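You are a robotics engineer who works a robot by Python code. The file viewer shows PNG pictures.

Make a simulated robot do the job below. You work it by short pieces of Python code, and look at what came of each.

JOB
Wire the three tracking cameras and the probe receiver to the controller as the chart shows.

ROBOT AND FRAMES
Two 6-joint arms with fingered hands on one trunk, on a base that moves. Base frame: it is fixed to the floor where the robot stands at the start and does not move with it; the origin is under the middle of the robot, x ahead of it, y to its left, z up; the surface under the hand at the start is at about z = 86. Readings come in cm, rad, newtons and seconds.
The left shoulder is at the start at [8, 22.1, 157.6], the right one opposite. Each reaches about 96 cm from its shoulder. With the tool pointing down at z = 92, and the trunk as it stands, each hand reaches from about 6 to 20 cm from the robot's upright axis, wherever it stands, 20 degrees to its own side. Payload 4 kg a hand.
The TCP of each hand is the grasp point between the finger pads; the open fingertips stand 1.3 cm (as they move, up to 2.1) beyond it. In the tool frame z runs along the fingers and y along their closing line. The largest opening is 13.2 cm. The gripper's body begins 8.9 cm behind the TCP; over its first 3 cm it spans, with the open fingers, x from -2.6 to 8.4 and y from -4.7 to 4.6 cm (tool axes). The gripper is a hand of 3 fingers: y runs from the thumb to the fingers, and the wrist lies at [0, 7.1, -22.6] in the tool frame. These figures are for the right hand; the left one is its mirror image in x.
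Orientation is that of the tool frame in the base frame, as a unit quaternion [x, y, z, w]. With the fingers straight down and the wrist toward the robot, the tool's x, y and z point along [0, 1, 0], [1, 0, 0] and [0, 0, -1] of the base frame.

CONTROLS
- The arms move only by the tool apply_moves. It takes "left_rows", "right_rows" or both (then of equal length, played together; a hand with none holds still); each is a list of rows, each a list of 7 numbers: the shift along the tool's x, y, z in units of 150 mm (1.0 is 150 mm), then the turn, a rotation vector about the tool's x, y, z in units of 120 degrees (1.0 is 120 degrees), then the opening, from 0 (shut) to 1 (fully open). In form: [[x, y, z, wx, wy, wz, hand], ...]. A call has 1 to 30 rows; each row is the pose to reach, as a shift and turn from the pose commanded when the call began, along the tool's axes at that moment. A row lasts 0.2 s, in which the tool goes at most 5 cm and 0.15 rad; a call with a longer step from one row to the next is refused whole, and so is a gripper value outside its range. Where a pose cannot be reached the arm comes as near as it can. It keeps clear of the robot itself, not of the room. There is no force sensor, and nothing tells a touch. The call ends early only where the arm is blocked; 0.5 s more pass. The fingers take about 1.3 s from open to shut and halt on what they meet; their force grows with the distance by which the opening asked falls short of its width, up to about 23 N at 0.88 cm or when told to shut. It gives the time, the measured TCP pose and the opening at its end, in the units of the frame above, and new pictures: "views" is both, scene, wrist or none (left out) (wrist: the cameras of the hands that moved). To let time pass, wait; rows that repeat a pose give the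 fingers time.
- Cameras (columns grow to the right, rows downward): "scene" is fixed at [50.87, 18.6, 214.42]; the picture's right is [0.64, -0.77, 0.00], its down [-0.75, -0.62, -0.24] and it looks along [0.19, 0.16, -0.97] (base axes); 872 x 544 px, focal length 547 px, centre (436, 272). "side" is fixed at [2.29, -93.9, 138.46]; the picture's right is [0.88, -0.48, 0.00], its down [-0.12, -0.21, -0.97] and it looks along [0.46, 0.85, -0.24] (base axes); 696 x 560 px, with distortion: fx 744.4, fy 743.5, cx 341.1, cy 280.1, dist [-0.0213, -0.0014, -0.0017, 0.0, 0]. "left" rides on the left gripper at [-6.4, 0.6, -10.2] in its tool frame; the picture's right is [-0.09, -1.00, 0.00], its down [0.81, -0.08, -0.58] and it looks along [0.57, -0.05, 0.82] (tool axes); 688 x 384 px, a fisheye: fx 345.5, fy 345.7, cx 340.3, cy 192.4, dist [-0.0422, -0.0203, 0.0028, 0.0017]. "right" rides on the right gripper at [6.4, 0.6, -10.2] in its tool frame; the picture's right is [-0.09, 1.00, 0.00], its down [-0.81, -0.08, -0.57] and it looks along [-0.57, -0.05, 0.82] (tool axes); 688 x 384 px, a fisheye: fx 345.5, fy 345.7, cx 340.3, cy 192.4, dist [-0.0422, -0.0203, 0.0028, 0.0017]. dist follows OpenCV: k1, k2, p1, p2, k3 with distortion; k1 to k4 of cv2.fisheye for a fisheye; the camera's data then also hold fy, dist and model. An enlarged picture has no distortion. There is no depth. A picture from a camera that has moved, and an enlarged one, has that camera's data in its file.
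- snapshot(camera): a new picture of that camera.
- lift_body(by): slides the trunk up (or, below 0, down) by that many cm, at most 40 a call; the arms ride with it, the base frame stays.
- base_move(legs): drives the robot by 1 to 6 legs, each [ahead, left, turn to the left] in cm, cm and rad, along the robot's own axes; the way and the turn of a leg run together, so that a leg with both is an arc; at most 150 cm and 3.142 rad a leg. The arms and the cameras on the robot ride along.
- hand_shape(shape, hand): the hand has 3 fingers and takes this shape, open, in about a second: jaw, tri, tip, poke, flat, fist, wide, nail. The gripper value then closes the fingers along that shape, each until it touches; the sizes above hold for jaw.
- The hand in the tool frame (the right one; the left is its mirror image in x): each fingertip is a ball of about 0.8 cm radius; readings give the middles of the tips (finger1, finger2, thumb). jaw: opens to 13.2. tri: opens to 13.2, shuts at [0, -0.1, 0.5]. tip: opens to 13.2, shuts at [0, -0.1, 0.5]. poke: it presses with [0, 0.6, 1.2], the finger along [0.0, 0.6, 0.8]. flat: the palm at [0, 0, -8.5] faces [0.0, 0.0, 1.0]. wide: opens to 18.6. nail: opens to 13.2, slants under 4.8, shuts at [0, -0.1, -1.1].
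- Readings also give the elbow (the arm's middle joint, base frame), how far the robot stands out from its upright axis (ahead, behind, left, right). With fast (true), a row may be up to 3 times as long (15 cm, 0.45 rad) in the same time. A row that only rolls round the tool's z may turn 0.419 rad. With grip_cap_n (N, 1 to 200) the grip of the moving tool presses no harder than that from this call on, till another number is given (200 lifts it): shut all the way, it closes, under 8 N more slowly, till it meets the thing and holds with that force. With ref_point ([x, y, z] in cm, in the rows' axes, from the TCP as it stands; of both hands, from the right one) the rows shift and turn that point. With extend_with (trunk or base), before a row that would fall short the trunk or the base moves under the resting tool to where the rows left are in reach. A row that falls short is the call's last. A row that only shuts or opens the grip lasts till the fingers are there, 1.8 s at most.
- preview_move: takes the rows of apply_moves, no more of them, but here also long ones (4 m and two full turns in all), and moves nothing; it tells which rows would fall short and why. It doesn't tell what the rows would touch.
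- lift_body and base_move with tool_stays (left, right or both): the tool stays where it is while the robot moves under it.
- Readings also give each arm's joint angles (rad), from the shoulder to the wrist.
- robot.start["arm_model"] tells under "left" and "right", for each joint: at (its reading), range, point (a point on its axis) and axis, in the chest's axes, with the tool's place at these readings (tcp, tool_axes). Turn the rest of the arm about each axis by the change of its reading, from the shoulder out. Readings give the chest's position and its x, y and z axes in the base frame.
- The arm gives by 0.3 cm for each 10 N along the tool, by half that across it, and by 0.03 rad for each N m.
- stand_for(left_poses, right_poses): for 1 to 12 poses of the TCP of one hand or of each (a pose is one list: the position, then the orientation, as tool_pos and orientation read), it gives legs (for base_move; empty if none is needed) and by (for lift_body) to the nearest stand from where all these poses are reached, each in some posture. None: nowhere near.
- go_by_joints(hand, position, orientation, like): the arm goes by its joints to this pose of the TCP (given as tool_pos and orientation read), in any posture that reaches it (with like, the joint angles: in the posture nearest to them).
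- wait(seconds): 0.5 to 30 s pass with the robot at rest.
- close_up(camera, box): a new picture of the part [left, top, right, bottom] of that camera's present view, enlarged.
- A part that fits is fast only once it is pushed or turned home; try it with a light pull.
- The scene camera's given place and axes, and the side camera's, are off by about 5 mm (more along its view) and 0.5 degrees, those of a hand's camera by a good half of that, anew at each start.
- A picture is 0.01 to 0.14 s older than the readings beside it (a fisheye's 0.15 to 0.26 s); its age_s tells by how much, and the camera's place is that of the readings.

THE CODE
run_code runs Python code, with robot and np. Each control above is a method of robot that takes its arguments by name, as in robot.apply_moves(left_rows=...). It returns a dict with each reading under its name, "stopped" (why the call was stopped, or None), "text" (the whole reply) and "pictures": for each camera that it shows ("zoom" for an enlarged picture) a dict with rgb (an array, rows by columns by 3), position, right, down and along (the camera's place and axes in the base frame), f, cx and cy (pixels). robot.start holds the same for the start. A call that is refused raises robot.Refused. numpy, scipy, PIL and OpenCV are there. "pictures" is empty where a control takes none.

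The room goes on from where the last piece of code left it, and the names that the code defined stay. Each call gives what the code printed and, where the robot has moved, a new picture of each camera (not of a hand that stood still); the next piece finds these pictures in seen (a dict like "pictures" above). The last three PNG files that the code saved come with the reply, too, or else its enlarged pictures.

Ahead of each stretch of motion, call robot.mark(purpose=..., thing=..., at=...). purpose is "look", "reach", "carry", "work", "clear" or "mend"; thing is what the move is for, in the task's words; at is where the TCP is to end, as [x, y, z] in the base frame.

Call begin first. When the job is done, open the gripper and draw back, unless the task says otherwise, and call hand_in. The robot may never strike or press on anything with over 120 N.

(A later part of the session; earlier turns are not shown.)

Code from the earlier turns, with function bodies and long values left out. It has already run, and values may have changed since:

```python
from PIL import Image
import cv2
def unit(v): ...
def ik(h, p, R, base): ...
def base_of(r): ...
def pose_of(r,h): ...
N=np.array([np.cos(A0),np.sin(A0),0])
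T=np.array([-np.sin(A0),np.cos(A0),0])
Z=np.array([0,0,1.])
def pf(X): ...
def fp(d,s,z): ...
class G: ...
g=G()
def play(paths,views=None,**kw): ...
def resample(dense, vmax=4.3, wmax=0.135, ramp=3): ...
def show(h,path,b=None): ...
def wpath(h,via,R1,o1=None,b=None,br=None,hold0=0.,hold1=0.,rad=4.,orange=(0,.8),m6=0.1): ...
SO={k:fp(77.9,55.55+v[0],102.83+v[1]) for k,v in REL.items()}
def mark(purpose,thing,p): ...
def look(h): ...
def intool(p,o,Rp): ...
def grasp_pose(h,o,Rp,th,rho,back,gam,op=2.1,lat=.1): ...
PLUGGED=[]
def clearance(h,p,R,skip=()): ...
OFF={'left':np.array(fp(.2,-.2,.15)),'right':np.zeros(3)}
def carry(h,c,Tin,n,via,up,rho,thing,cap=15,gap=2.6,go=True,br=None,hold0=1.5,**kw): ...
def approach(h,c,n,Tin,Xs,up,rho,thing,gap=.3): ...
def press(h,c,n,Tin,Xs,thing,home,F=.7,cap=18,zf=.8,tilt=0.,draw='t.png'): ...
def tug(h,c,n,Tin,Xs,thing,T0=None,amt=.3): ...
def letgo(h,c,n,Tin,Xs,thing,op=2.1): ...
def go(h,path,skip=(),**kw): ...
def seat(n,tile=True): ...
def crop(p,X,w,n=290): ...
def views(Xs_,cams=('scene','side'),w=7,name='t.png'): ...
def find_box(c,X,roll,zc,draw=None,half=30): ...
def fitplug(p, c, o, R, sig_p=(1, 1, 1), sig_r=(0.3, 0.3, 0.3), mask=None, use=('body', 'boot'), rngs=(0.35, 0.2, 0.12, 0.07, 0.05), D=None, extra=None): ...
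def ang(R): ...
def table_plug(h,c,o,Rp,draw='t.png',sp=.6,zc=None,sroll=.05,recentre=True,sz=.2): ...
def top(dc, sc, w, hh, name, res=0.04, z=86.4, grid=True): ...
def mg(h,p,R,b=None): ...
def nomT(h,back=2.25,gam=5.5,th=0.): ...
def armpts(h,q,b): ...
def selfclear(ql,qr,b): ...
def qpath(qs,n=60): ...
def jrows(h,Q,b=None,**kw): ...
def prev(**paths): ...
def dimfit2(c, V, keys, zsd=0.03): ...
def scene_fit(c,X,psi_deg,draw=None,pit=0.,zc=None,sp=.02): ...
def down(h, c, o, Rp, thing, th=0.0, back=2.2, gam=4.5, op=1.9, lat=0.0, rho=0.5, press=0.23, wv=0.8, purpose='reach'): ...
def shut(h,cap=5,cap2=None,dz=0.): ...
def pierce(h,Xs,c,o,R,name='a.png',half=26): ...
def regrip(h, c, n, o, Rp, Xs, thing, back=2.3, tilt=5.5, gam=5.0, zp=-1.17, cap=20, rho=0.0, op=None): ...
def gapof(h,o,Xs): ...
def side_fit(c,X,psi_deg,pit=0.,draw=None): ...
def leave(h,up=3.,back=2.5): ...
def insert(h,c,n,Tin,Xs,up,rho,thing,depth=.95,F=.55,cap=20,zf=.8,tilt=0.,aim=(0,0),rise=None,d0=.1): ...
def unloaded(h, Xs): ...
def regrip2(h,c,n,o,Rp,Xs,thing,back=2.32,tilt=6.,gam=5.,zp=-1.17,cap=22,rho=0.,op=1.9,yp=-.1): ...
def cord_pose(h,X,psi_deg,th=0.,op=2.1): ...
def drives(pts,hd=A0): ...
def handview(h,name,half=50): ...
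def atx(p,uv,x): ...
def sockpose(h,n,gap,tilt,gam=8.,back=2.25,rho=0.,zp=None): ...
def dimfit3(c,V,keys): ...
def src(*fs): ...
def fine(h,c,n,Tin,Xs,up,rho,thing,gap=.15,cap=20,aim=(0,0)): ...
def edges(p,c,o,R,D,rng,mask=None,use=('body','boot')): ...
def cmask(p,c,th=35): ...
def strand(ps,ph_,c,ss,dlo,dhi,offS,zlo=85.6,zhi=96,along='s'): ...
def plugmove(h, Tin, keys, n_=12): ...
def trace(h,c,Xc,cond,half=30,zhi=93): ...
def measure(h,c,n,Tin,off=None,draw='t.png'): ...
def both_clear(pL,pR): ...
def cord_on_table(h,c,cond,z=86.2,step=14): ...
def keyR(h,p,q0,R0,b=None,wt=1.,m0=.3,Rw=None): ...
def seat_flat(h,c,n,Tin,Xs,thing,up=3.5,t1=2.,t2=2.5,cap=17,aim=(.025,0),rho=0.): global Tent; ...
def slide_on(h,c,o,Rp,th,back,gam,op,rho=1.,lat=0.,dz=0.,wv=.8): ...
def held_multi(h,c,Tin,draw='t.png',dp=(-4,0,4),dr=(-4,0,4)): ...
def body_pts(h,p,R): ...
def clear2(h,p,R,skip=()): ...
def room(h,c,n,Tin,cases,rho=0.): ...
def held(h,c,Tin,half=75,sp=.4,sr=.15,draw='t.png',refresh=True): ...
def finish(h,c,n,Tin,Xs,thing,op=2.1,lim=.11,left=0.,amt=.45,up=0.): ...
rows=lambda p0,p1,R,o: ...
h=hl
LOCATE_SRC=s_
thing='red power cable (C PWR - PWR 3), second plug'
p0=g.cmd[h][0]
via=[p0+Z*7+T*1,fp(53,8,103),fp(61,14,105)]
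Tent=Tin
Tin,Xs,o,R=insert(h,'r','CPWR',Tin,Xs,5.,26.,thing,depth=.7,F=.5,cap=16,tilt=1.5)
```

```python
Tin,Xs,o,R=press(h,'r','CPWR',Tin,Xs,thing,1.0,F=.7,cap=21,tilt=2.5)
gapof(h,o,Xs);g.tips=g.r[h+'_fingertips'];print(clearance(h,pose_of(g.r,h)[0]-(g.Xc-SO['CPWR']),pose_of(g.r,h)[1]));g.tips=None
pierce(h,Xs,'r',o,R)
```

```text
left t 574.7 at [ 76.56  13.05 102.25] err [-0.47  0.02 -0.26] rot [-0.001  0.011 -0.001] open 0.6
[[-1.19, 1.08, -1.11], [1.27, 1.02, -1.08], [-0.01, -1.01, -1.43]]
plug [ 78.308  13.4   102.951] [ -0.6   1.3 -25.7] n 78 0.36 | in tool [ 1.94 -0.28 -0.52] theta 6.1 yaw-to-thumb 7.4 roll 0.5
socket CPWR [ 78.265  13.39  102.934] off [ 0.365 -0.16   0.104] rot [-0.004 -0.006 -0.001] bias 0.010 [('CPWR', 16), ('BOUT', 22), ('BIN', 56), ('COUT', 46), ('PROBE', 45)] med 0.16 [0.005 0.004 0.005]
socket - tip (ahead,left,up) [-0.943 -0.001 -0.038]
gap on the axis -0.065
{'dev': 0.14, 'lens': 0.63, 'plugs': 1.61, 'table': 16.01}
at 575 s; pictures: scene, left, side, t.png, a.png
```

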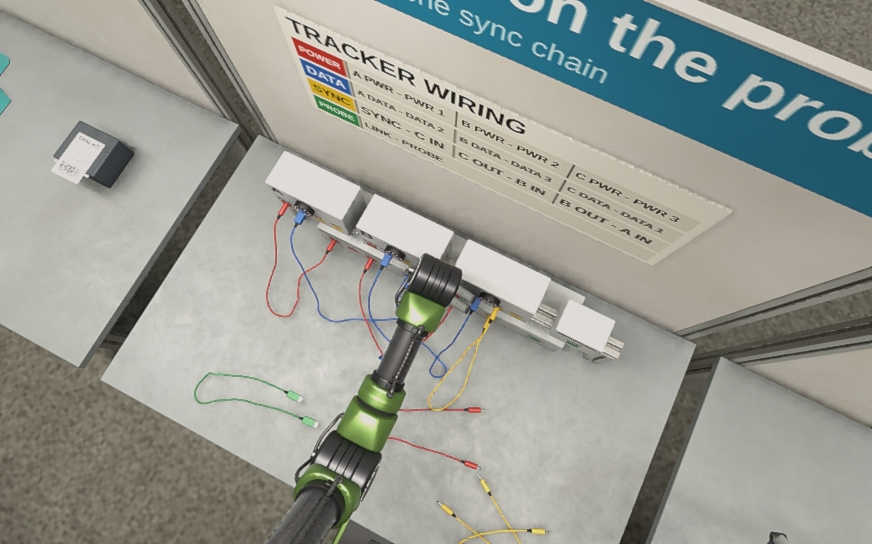

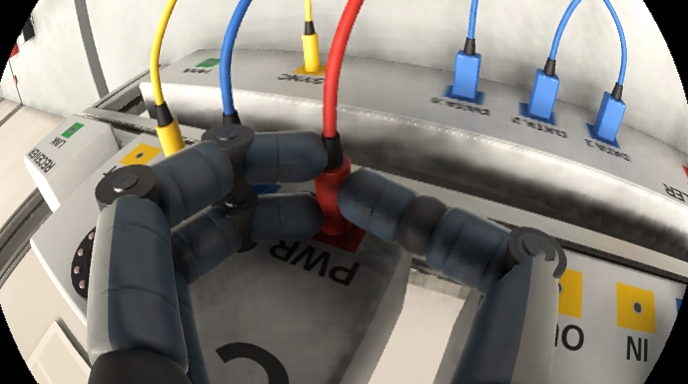

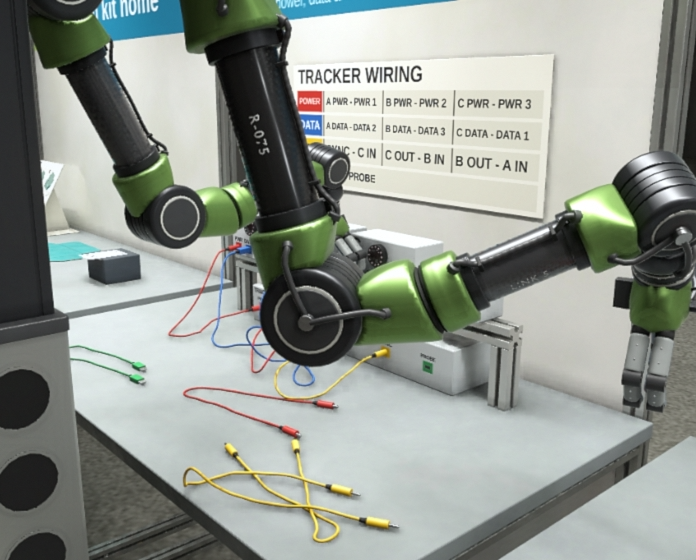

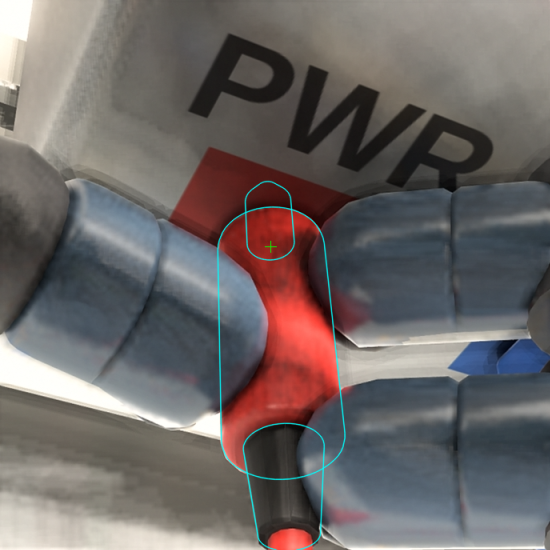

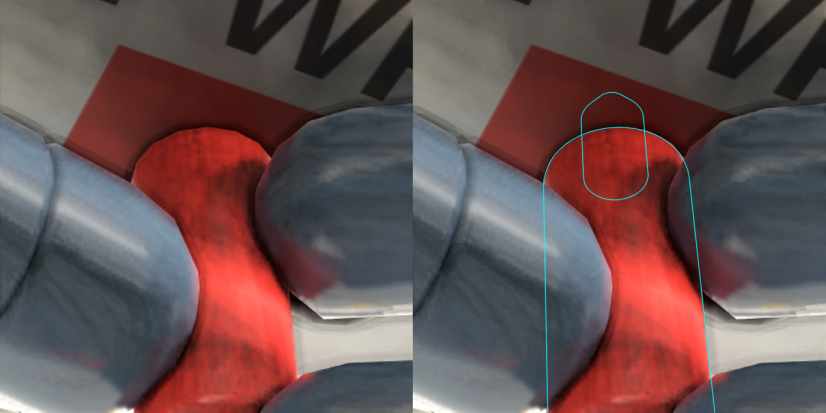

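```python
def finish(h,c,n,Tin,Xs,thing,op=2.1,lim=.11,left=0.,amt=.45,up=0.,backoff=.2):
    Tin,Xs,o,R=tug(h,c,n,Tin,Xs,thing,T0=Tent,amt=amt);gp=gapof(h,o,Xs)
    if gp>lim: print('CAME LOOSE?');return Tin,Xs,o,R
    Xk=g.Xc.copy();pn=g.neutral+T*left+Z*up;g.neutral=pn-N*backoff;p0,R0=g.cmd[h];mark('clear',thing,g.neutral)
    play({h:[(pn-N*.05,R0,op/13.2*.6),(pn-N*backoff*.6,R0,op/13.2),(g.neutral,R0,op/13.2)]})
    if n not in PLUGGED: PLUGGED.append(n)
    look(h);out=measure(h,c,n,intool(g.last[h],o,R),Xk-SO[n]);gapof(h,out[2],out[1]);g.nopin=False;print(PLUGGED);return out
Tin,Xs,o,R=finish(h,'r','CPWR',Tin,Xs,thing,op=1.75,lim=.08,amt=.4)
top(55,10,60,46,'top.png',res=0.05)
```

```text
left t 575.7 at [ 76.38  13.02 102.12] err [-0.02  0.02  0.09] rot [-0.005  0.002  0.003] open 0.63
plug [ 78.299  13.441 102.763] [  0.3   2.6 -25.7] n 77 0.35 | in tool [ 1.97 -0.27 -0.57] theta 4.9 yaw-to-thumb 7.6 roll 0.5
socket CPWR [ 78.237  13.447 102.769] off [ 0.337 -0.103 -0.061] rot [-0.001 -0.003 -0.001] bias 0.010 [('CPWR', 16), ('BOUT', 23), ('BIN', 56), ('COUT', 46), ('PROBE', 43)] med 0.16 [0.005 0.004 0.005]
socket - tip (ahead,left,up) [-0.961  0.001 -0.034]
gap on the axis -0.053
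left t 576.8 at [ 76.3   13.07 102.24] err [-0.08  0.06  0.08] rot [0.    0.005 0.001] open 1.78
plug [ 78.174  13.539 102.917] [  0.7   4.  -25.7] n 168 0.32 | in tool [ 1.97 -0.31 -0.69] theta 3.3 yaw-to-thumb 7.5 roll 0.4
socket CPWR [ 78.139  13.548 102.936] off [ 0.239 -0.002  0.106] rot [ 0.    -0.    -0.001] bias 0.011 [('CPWR', 37), ('BOUT', 17), ('BIN', 56), ('COUT', 28), ('PROBE', 43)] med 0.17 [0.006 0.003 0.005]
socket - tip (ahead,left,up) [-0.933 -0.003 -0.043]
gap on the axis -0.011
['PWR1', 'APWR', 'SYNC', 'CIN', 'DATA1', 'CDATA', 'DATA2', 'ADATA', 'DATA3', 'BDATA', 'PWR3', 'CPWR']
at 577 s; pictures: scene, left, side, t.png, top.png
```

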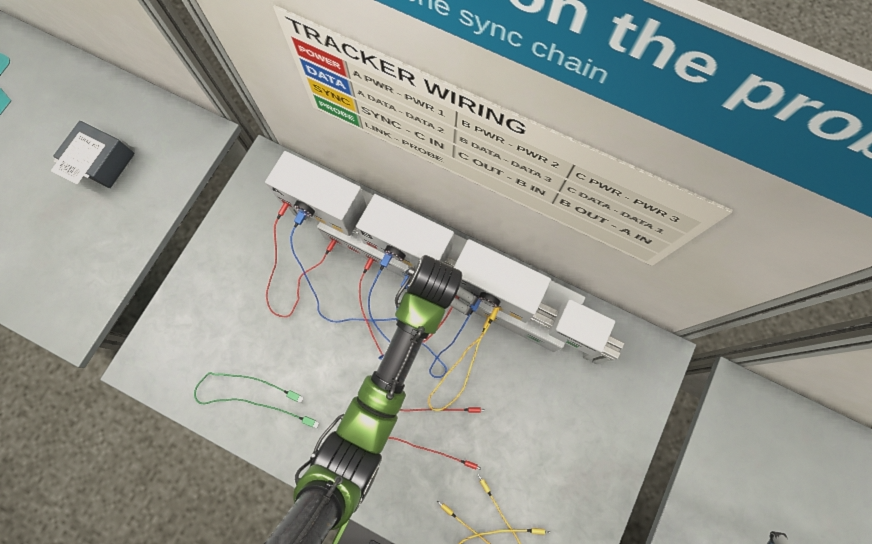

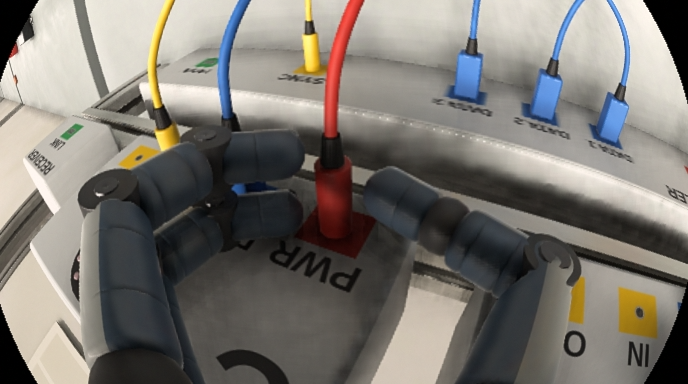

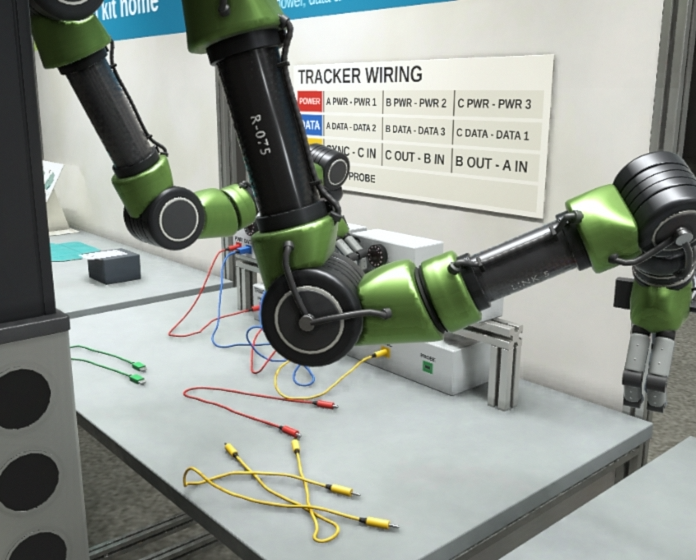

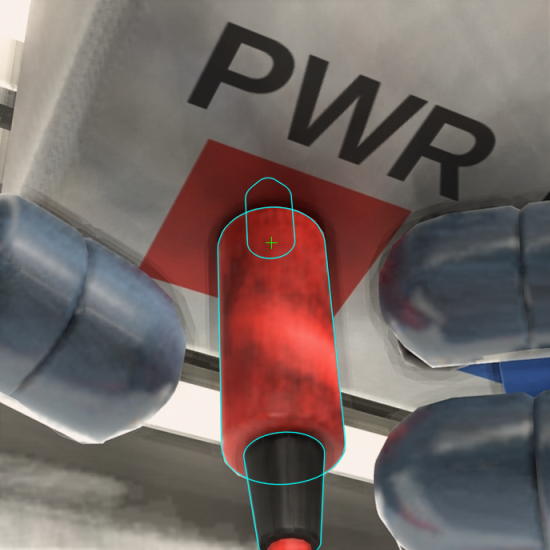

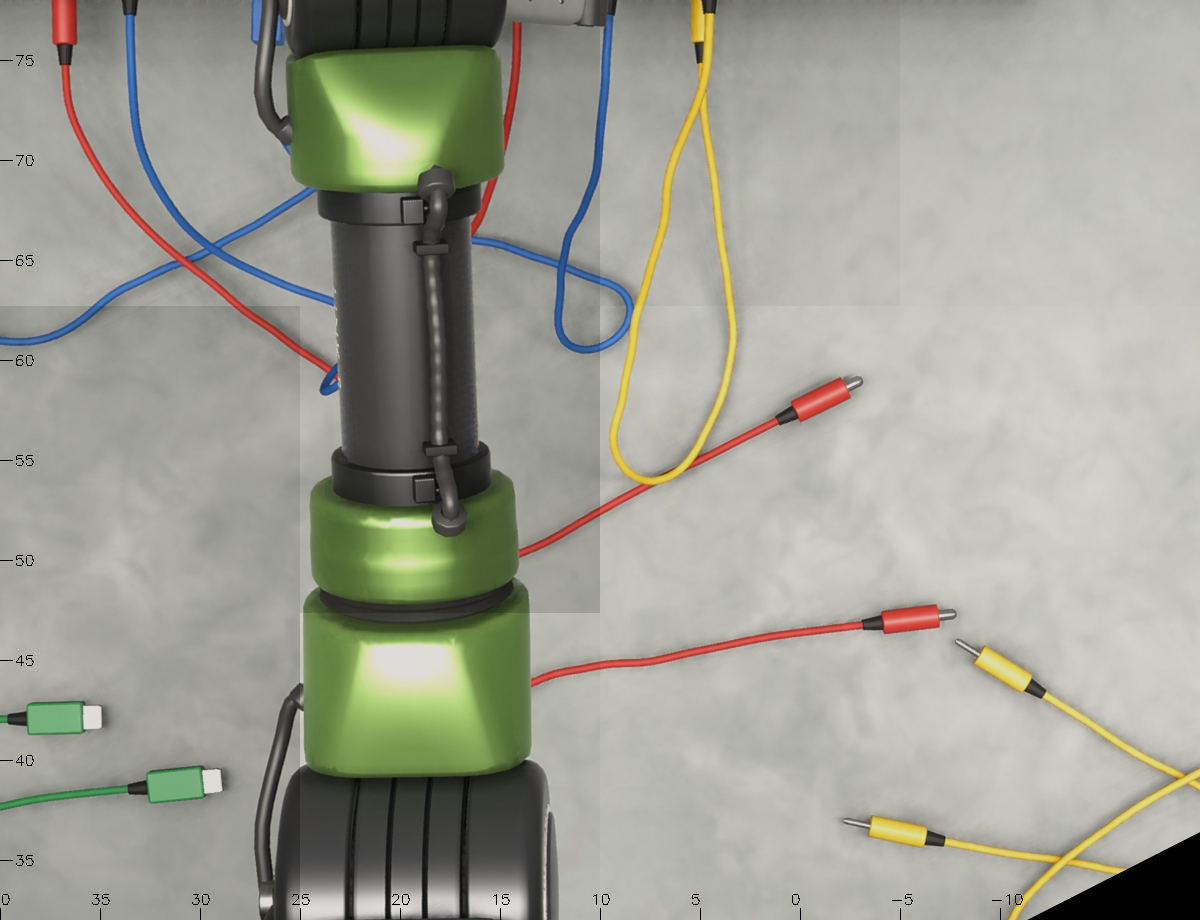

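```python
thing='red power cable (B PWR - PWR 2), first plug'
oB,RB=scene_fit('r',fp(58.1,-1.0,86.4),-62,draw='a.png')[:2]
pg,Rg=grasp_pose(h,oB,RB,np.radians(-.5),np.radians(.5),2.05,np.radians(4.5),op=1.9,lat=0)
b=base_of(g.r)
print([(x[0].round(2),round(float(x[1]),2)) for x in ik(h,pg,Rg,b)])
ph=pg+Z*2.1
p0,R0=g.cmd[h];up_=-R0[:,2]
path=resample(wpath(h,[p0+up_*1.4-N*.7,p0+up_*2.4-N*3,fp(63,12,106),fp(56,2,101),ph+Z*6,ph],Rg,1.9/13.2,br=0,hold0=6,hold1=3,rad=4))
for p,R,_ in path[:3]: print(pf(p).round(2),clearance(h,p,R,('CPWR',)))
show(h,path)
for p,R,_ in path[3:]: print(pf(p).round(1),end=' ')
```

```text
scene plug [58.73 -2.25 86.58] [-63.9  -0.   -0. ] 158 0.57
[(array([-0.59, -0.1 ,  0.  ,  1.55, -0.63, -1.11, -1.99]), 0.9), (array([-0.59, -0.1 ,  0.  ,  1.55,  2.51,  1.11,  1.15]), 0.35)]
[ 75.52  13.48 103.14] {'dev': 0.74, 'lens': 1.15, 'plugs': 2.16, 'table': 16.74}
[ 73.06  13.93 104.24] {'dev': 3.2, 'lens': 3.18, 'plugs': 3.35, 'table': 17.84}
[ 69.15  13.26 104.96] {'dev': 7.0, 'lens': 6.56, 'plugs': 5.71, 'table': 18.62}
left 13 rows; min margin 0.24 jump 0.14 q end [-0.59 -0.11  0.    1.62 -0.61 -1.16 -2.03] tilt max 27 zmin 87.9
[ 65.5  12.4 105.5] [ 62.3  10.6 105.2] [ 60.1   7.9 104. ] [ 58.3   5.3 102.6] [ 56.8   2.7 100.8] [56.8  1.  98. ] [57.4  0.1 94.9] [57.7 -0.4 91.7] [57.8 -0.4 89.3] [57.8 -0.4 87.9]
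at 577 s; pictures: a.png
```

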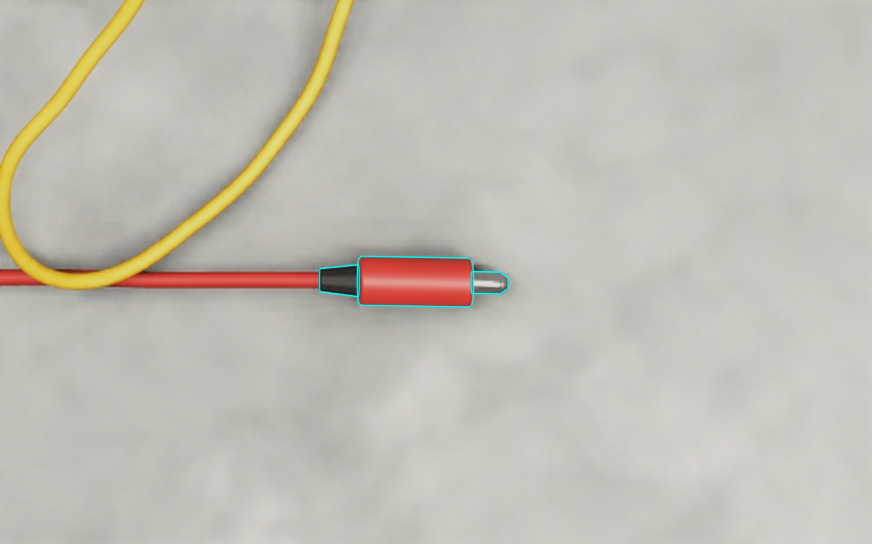

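```python
mark('reach',thing,ph)
r=go(h,path,('CPWR',));print(r['stopped'])
o,Rp=table_plug(h,'r',oB,RB)
```

```text
left 13 rows; min margin 0.24 jump 0.14 q end [-0.59 -0.11  0.    1.62 -0.61 -1.16 -2.03] tilt max 27 zmin 87.9
{'dev': 0.74, 'lens': 1.15, 'plugs': 2.16, 'table': 2.18}
left t 579.9 at [57.65 -0.41 87.78] err [-0.12  0.02 -0.11] rot [-0.004  0.002 -0.   ] open 1.84
None
table plug [58.95 -2.31 86.36] [-63.9   1.2  -0. ] 172 0.2 in tool [ 2.23 -0.52  1.53] tool-cmd [-0.11 -0.01  0.02]
at 580 s; pictures: scene, left, side, t.png
```

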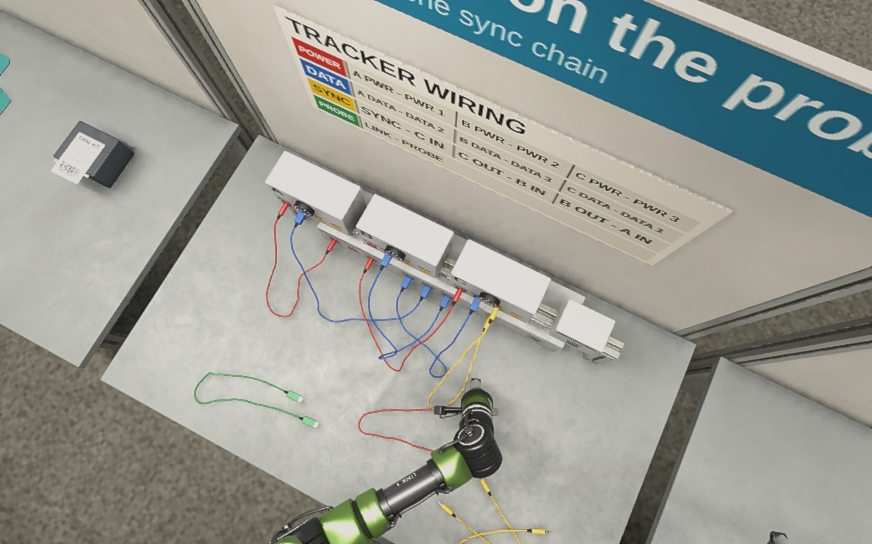

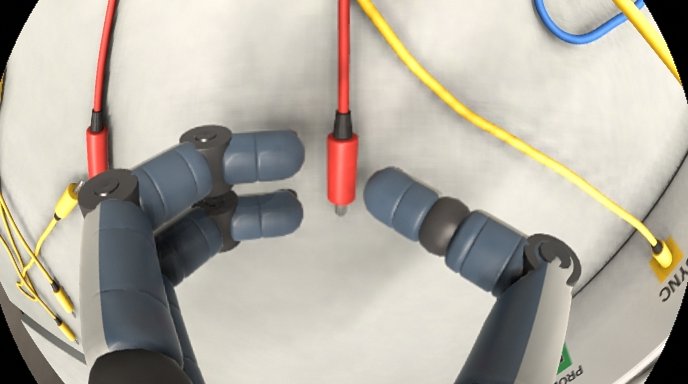

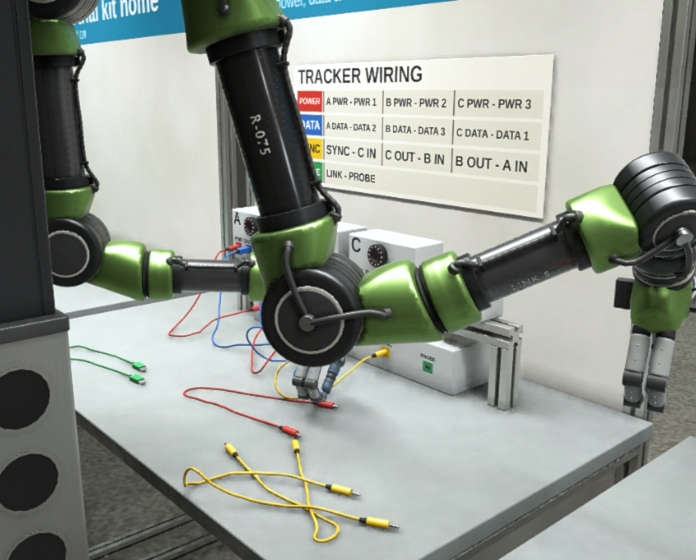

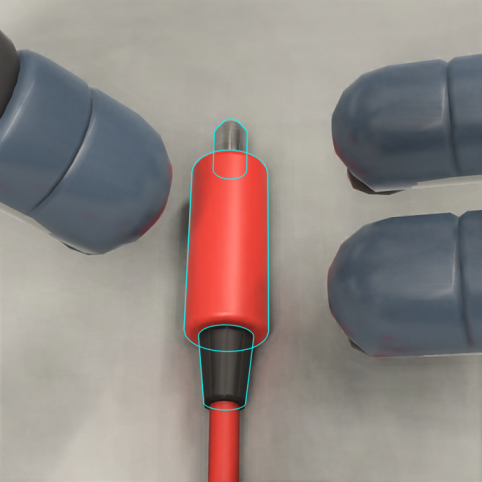

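```python
Tin=down(h,'r',o,Rp,thing,th=0,back=2.05,gam=4.5,op=1.9,lat=0,rho=.5,press=.08,wv=.5)
print(pf(g.cmd[h][0]))
o,Rp=table_plug(h,'r',o,Rp,recentre=False,sp=.3)
```

```text
contact by eye 85.51 by command 85.78
left t 581.1 at [58.21 -0.38 85.7 ] err [0.14 0.03 0.13] rot [0.001 0.    0.002] open 1.89
tips pushed up by [0.   0.   0.07] [[-1.21, 1.7, -1.1], [1.24, 1.68, -1.17], [-0.01, -1.86, -1.27]]
[58.067 -0.407 85.57 ]
table plug [58.94 -2.24 86.42] [-64.    1.1   0. ] 173 0.2 in tool [ 1.94 -0.13 -0.72] tool-cmd [ 0.04 -0.08  0.14]
at 581 s; pictures: scene, left, side, t.png
```

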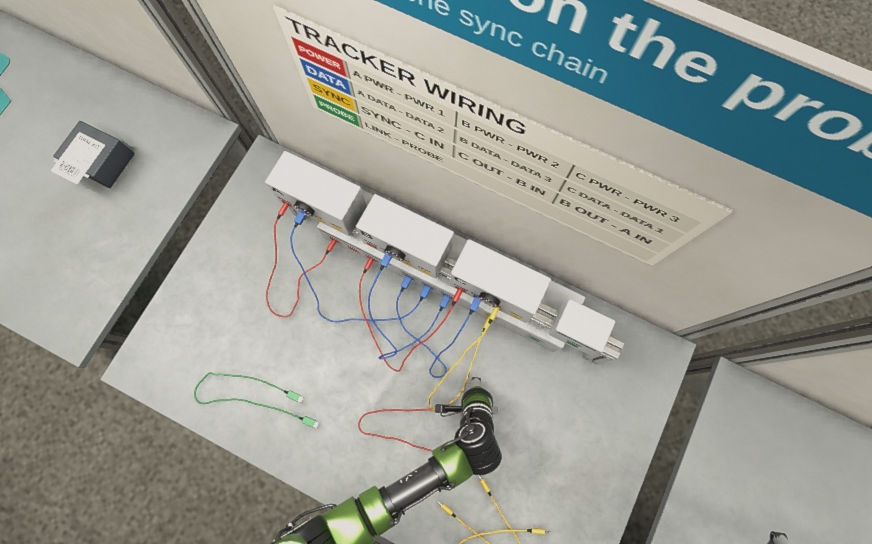

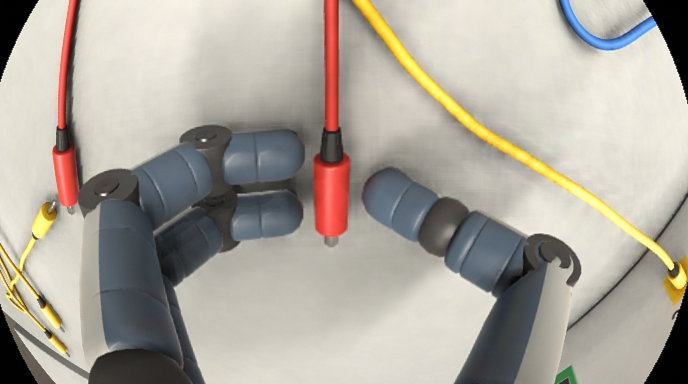

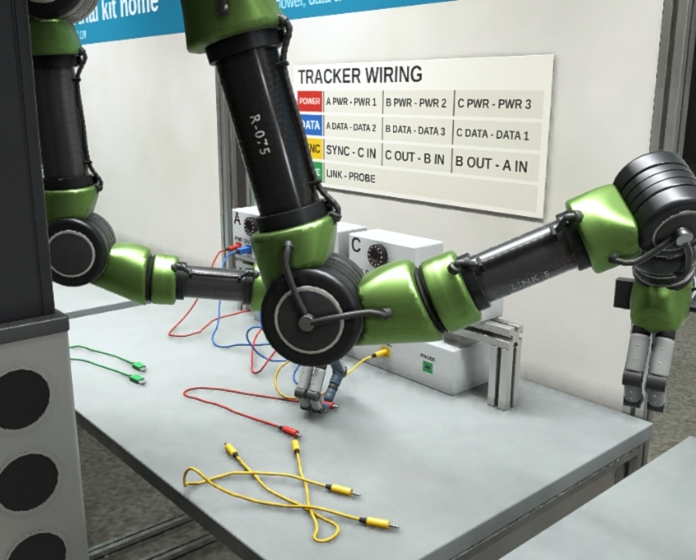

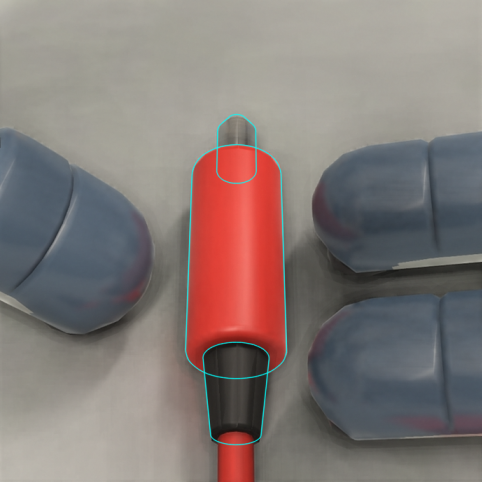

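```python
def grab(h,o,Rp,want,cap2=14,dz=.03,lat=None):
    Tn=intool(g.last[h],o,Rp);e=Tn[0][0]-want;e=0. if abs(e)<.05 else e
    p,R_=g.cmd[h];u_=unit(Rp[:,0]*[1,1,0]);p1=p+u_*e+Z*dz
    rows=([(p1,R_,g.op[h])] if e else [])+[(p1,R_,0.)]
    r=play({h:rows},grip_cap_n=5);print(r[h+'_fingertips'])
    r=play({h:[(*g.cmd[h],0.)]},grip_cap_n=cap2);print(r[h+'_fingertips'])
    return (Tn[0]-np.array([e,0,0]),Tn[1])
Tin=grab(h,o,Rp,2.05)
p0,R0=g.cmd[h];mark('carry',thing,p0+Z*2.8-N*2)
r=play({h:[(p0+Z*z-N*d_,R0,0.) for z,d_ in((.5,0),(1.2,.3),(2.,1.),(2.8,2.))]});print(r[h+'_fingertips'])
Tin=held(h,'r',Tin)[0]
for rho in(0,4,8): room(h,'r','PWR2',Tin,((-.3,4),(.5,6),(.95,8)),rho)
```

```text
left t 582.5 at [57.96 -0.37 85.74] err [-0.05 -0.07  0.14] rot [0.001 0.    0.002] open 0.92
[[-1.21, 1.23, -1.1], [1.24, 1.12, -1.09], [-0.09, -1.21, -1.34]]
left t 583.3 at [57.92 -0.38 85.7 ] err [-0.1  -0.07  0.1 ] rot [0.001 0.003 0.002] open 0.83
[[-1.17, 1.13, -1.11], [1.22, 1.04, -1.09], [0.01, -1.14, -1.38]]
left t 584.7 at [55.94 -0.37 88.36] err [-0.08 -0.06 -0.04] rot [0.001 0.003 0.002] open 0.78
[[-1.17, 1.13, -1.11], [1.22, 1.04, -1.09], [0.01, -1.14, -1.38]]
plug [56.827 -2.185 89.195] [-62.    0.8  -0.1] n 87 0.25 | in tool [ 2.03 -0.26 -0.87] theta -1.0 yaw-to-thumb 6.4 roll 0.4
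depth -0.3 up 4 rho 0 {'dev': 0.85, 'lens': 1.51, 'plugs': (0.82, 'PWR3')} lean 0.0 tilt 3.0
depth 0.5 up 6 rho 0 {'dev': 0.45, 'lens': 1.42, 'plugs': (0.78, 'PWR3')} lean 0.0 tilt 5.0
depth 0.95 up 8 rho 0 {'dev': 0.08, 'lens': 1.57, 'plugs': (0.74, 'PWR3')} lean 0.0 tilt 7.0
depth -0.3 up 4 rho 4 {'dev': 0.87, 'lens': 2.77, 'plugs': (1.02, 'PWR3')} lean 4.0 tilt 3.0
depth 0.5 up 6 rho 4 {'dev': 0.48, 'lens': 2.7, 'plugs': (0.98, 'PWR3')} lean 4.0 tilt 4.9
depth 0.95 up 8 rho 4 {'dev': 0.1, 'lens': 2.81, 'plugs': (0.94, 'PWR3')} lean 4.0 tilt 6.9
depth -0.3 up 4 rho 8 {'dev': 0.88, 'lens': 3.8, 'plugs': (0.85, 'PWR1')} lean 8.0 tilt 2.9
depth 0.5 up 6 rho 8 {'dev': 0.52, 'lens': 3.75, 'plugs': (0.76, 'PWR1')} lean 8.0 tilt 4.9
depth 0.95 up 8 rho 8 {'dev': 0.11, 'lens': 3.85, 'plugs': (0.67, 'PWR1')} lean 8.0 tilt 6.9
at 585 s; pictures: scene, left, side, t.png
```

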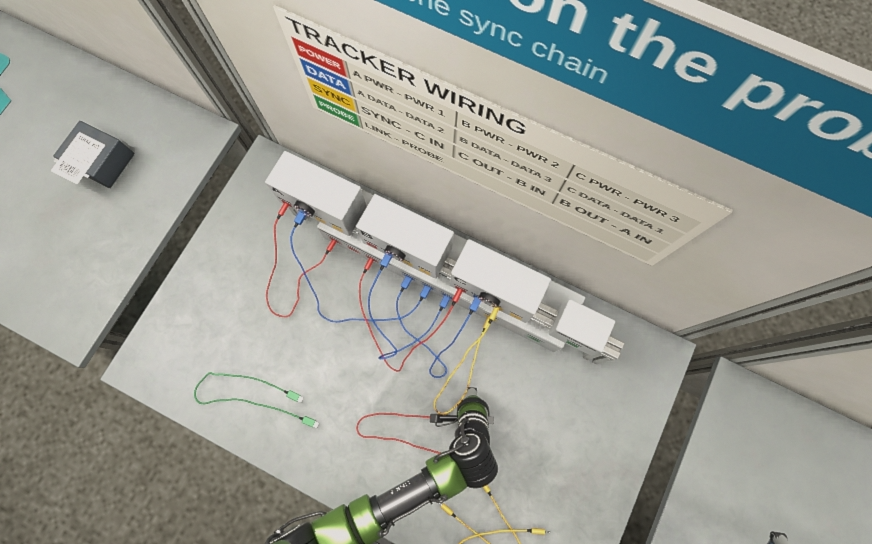

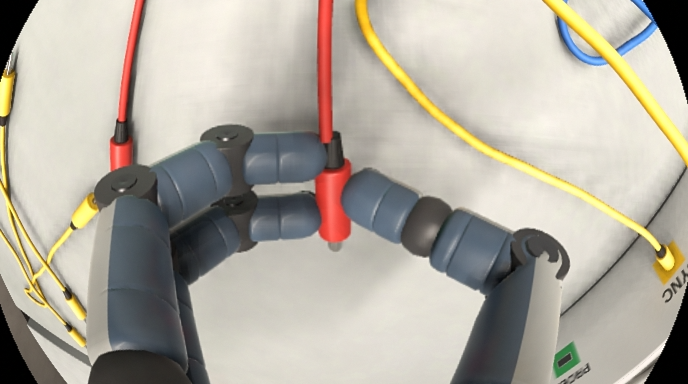

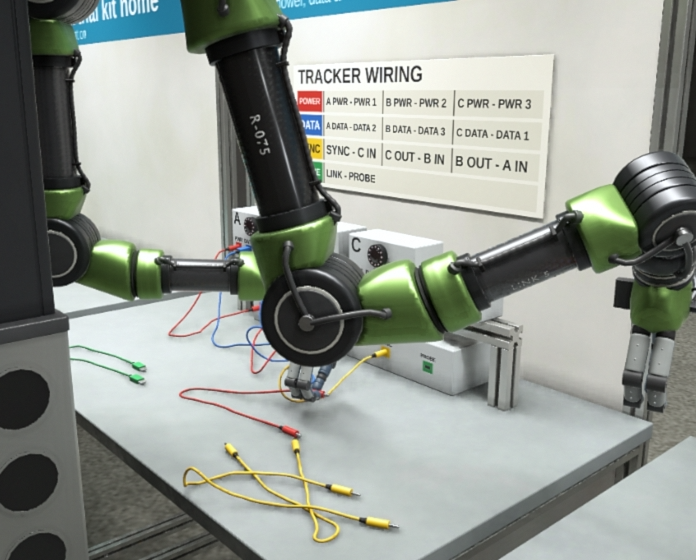

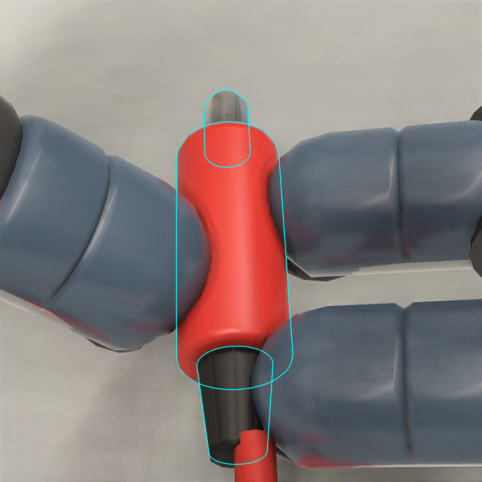

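```python
p0=g.cmd[h][0]
via=[p0+Z*5-N*5,fp(47,15,103),fp(53,40,101)]
g.bias,g.bsd=.02,.006
carry(h,'r',Tin,'PWR2',via,3.5,5.,thing,cap=14,br=0)
Tin,Xs,o,R=measure(h,'r','PWR2',Tin,OFF[h])
```

```text
left 19 rows; min margin 0.22 jump 0.21 q end [ 0.4   0.41  0.    1.01 -0.57 -1.11 -1.89] tilt max 6 zmin 89.0
{'dev': 2.81, 'lens': 4.21, 'plugs': 1.4, 'table': 3.21}
margin at full depth [0.38, 0.33]
left t 589.0 at [72.43 41.08 88.53] err [-0.16  0.08 -0.43] rot [-0.001 -0.001 -0.001] open 0.67
[[-1.17, 1.13, -1.11], [1.22, 1.04, -1.09], [0.01, -1.14, -1.38]]
plug [74.446 41.174 89.583] [ 0.5  3.5 -4.8] n 88 0.24 | in tool [ 2.04 -0.28 -0.84] theta -1.1 yaw-to-thumb 7.0 roll 0.3
socket PWR2 [78.121 41.092 90.204] off [ 0.221 -0.208  0.394] rot [-0.001 -0.023 -0.003] bias 0.019 [('PWR2', 56)] med 0.42 [0.076 0.01  0.051]
socket - tip (ahead,left,up) [ 2.777 -0.089  0.567]
at 589 s; pictures: scene, left, side, t.png
```

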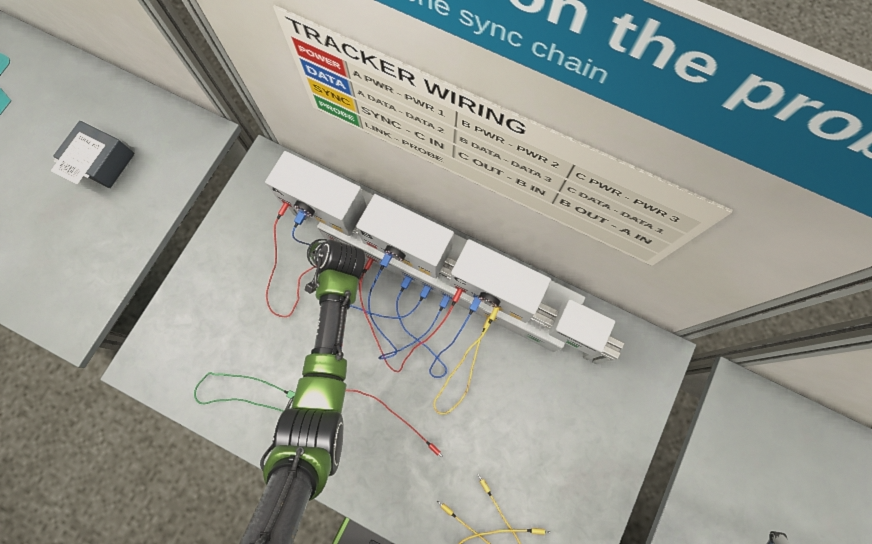

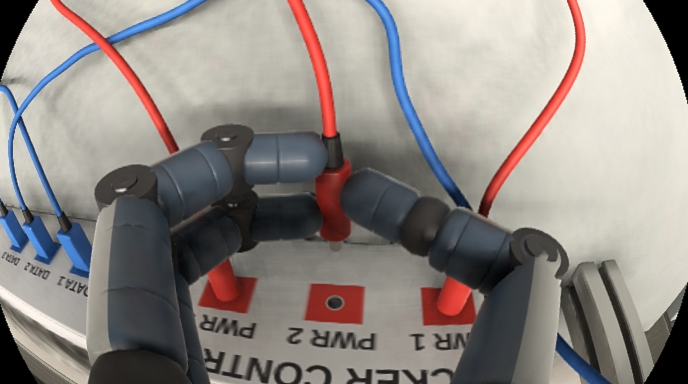

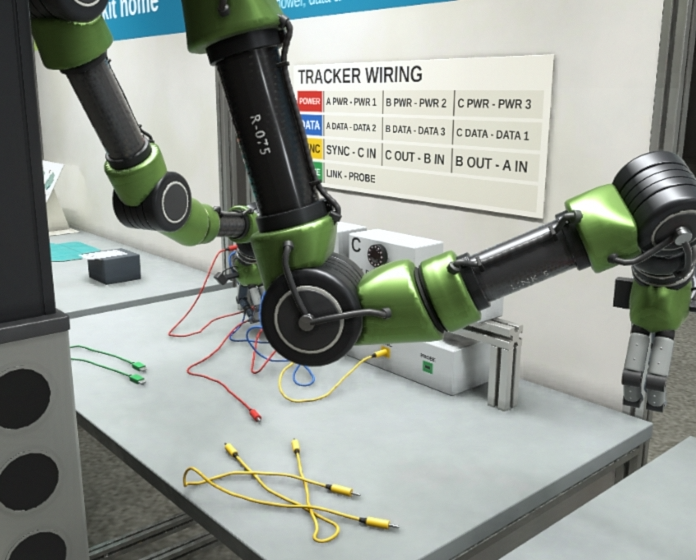

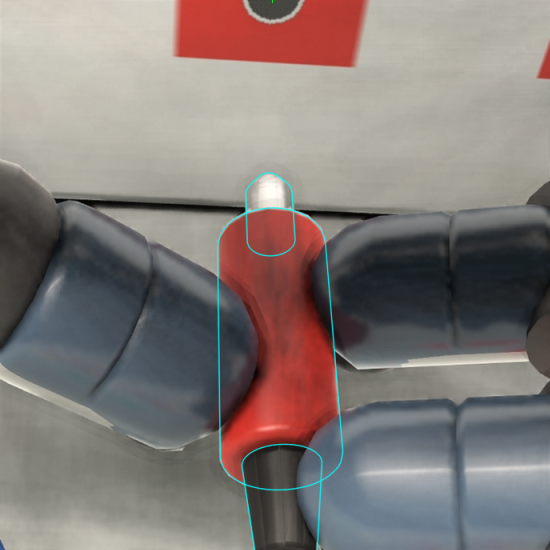

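```python
s_=LOCATE_SRC.replace("and(n==target or n not in PLUGGED)]","and(n==target or n not in PLUGGED or g.useplugged)]").replace("        if plug is not None: m|=plugmask(p,*plug)\n","        if plug is not None: m|=plugmask(p,*plug)\n        if n!=target and n in PLUGGED: m|=cv2.dilate(plugmask(p,colour(n),SO[n]+off,plugR(A0,.05)).astype(np.uint8),np.ones((25,25),np.uint8))>0\n")
LOCATE_SRC2=s_;exec(s_);g.useplugged=True
Tin,Xs,o,R=measure(h,'r','PWR2',Tin,fp(.3,-.22,.28))
im=g.last[h]['rgb'];Image.fromarray(cv2.resize(im[::-1,::-1],None,fx=1.6,fy=1.6,interpolation=cv2.INTER_CUBIC)).save('a.png')
views([fp(73,47,95)],w=22,name='top.png')
```

```text
plug [74.443 41.172 89.58 ] [ 0.5  3.4 -4.8] n 87 0.23 | in tool [ 2.03 -0.28 -0.84] theta -0.9 yaw-to-thumb 7.0 roll 0.3
socket PWR2 [78.268 41.076 90.104] off [ 0.368 -0.224  0.294] rot [ 0.002 -0.02  -0.   ] bias 0.028 [('PWR2', 56), ('PWR1', 36), ('PWR3', 30), ('DATA1', 9), ('DATA2', 15)] med 0.22 [0.015 0.003 0.01 ]
socket - tip (ahead,left,up) [ 2.926 -0.105  0.472]
at 589 s; pictures: t.png, a.png, top.png
```

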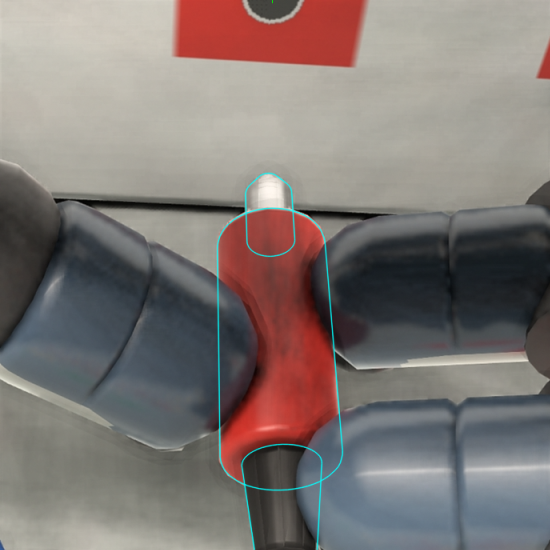

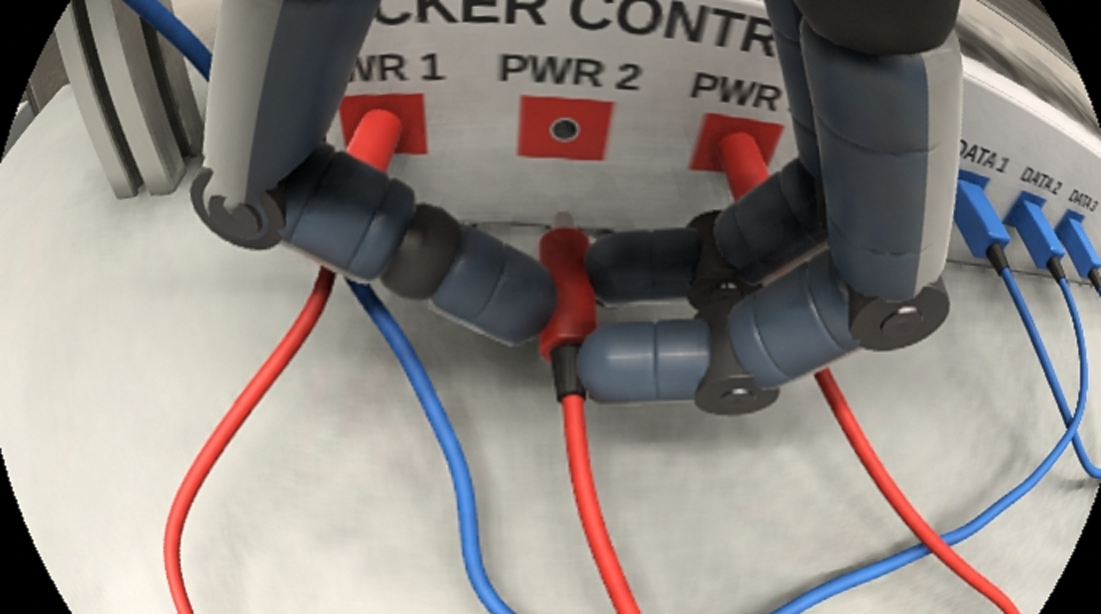

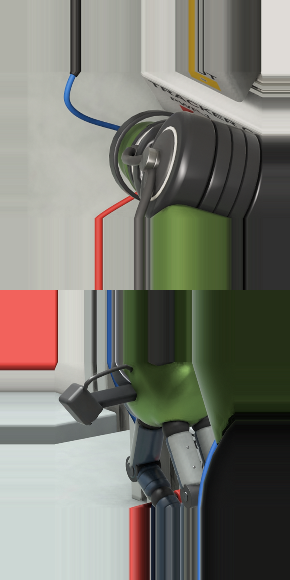

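```python
g.bias,g.bsd=.027,.003
Tin,Xs,o,R=approach(h,'r','PWR2',Tin,Xs,4.,1.5,thing,gap=.3)
pierce(h,Xs,'r',o,R)
```

```text
left t 591.1 at [75.09 40.9  89.17] err [-0.14 -0.07 -0.22] rot [-0.003  0.001 -0.001] open 0.67
plug [77.028 40.99  90.142] [ 0.2  3.5 -1.3] n 83 0.18 | in tool [ 2.03 -0.27 -0.81] theta -0.5 yaw-to-thumb 7.0 roll 0.3
socket PWR2 [78.054 41.088 89.991] off [ 0.154 -0.212  0.181] rot [-0.002 -0.006 -0.001] bias 0.026 [('PWR2', 39), ('DATA1', 14), ('DATA2', 11)] med 0.36 [0.029 0.006 0.026]
socket - tip (ahead,left,up) [ 0.128  0.094 -0.206]
at 591 s; pictures: scene, left, side, t.png, a.png
```

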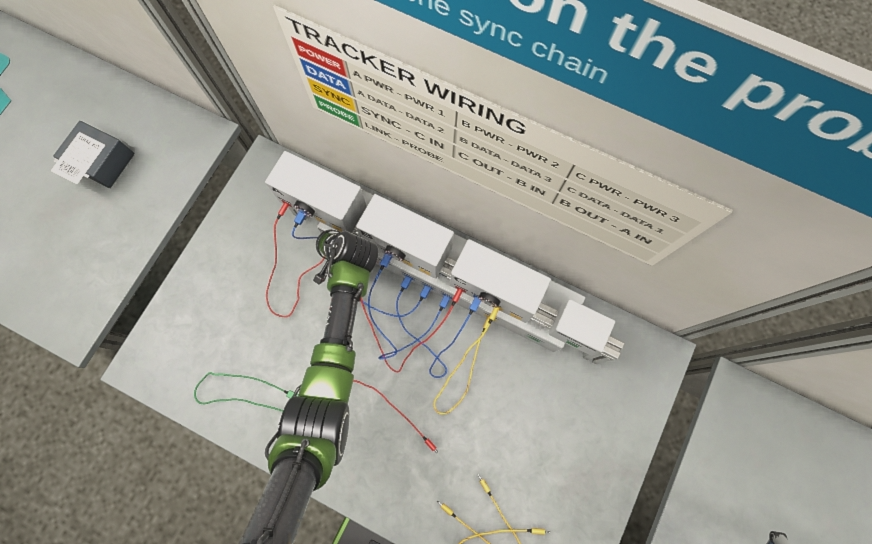

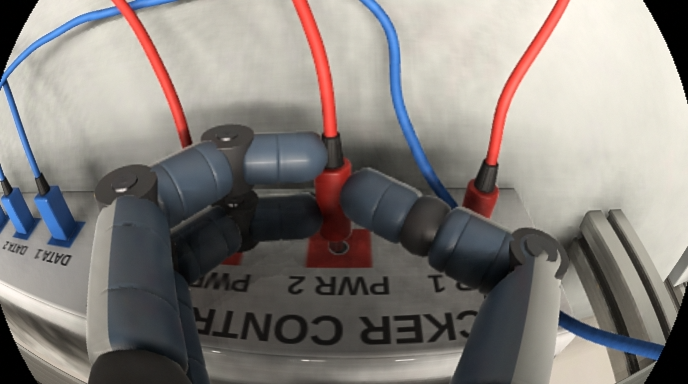

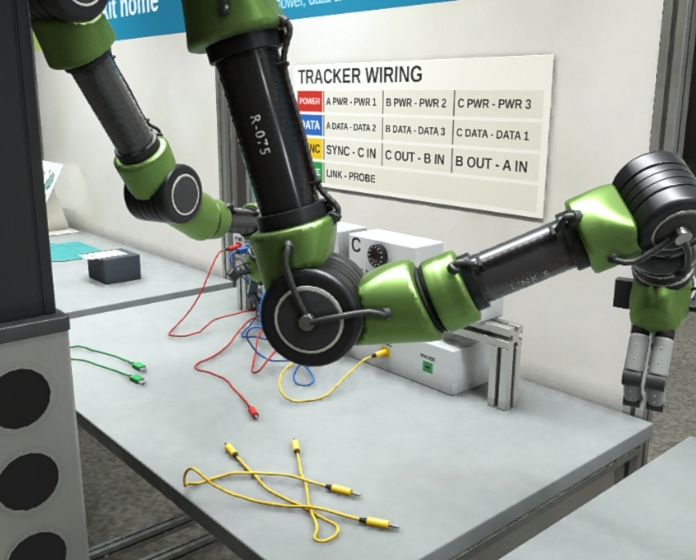

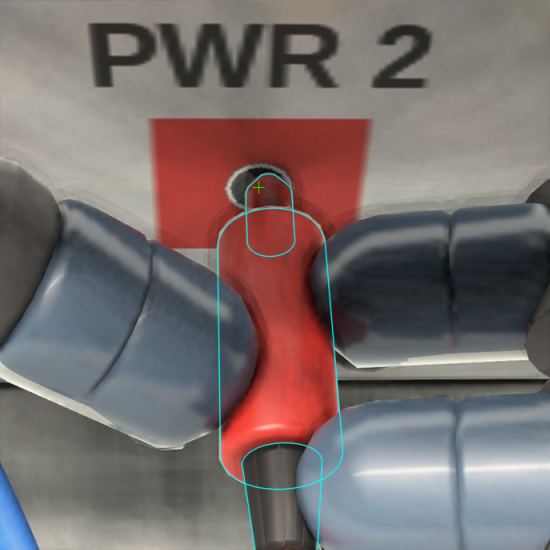

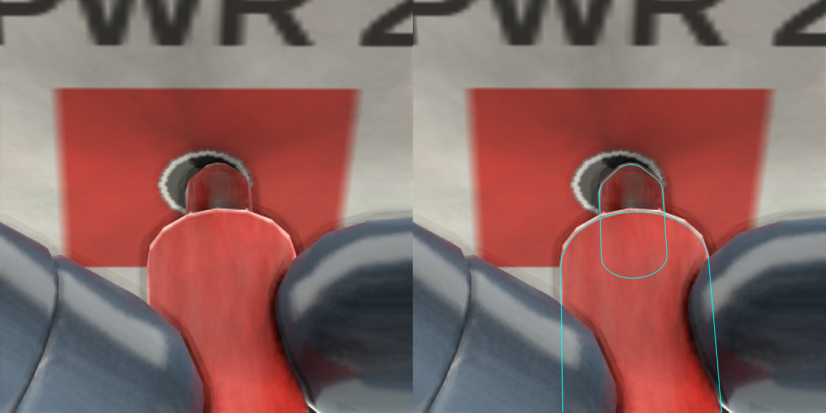

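```python
Tin,Xs,o,R=fine(h,'r','PWR2',Tin,Xs,4.,1.5,thing,gap=.1,cap=14)
pierce(h,Xs,'r',o,R)
```

```text
left t 591.9 at [75.06 40.95 89.  ] err [-0.2  -0.12 -0.16] rot [-0.001  0.003  0.007] open 0.67
plug [77.066 41.112 89.969] [ 0.2  3.7 -1. ] n 85 0.19 | in tool [ 2.03 -0.27 -0.81] theta -0.5 yaw-to-thumb 7.0 roll 0.3
socket PWR2 [78.124 41.235 89.883] off [ 0.224 -0.065  0.073] rot [ 0.003 -0.009 -0.001] bias 0.026 [('PWR2', 40), ('DATA1', 19), ('DATA2', 12)] med 0.34 [0.032 0.007 0.029]
socket - tip (ahead,left,up) [ 0.16   0.12  -0.145]
at 592 s; pictures: scene, side, t.png, a.png
```

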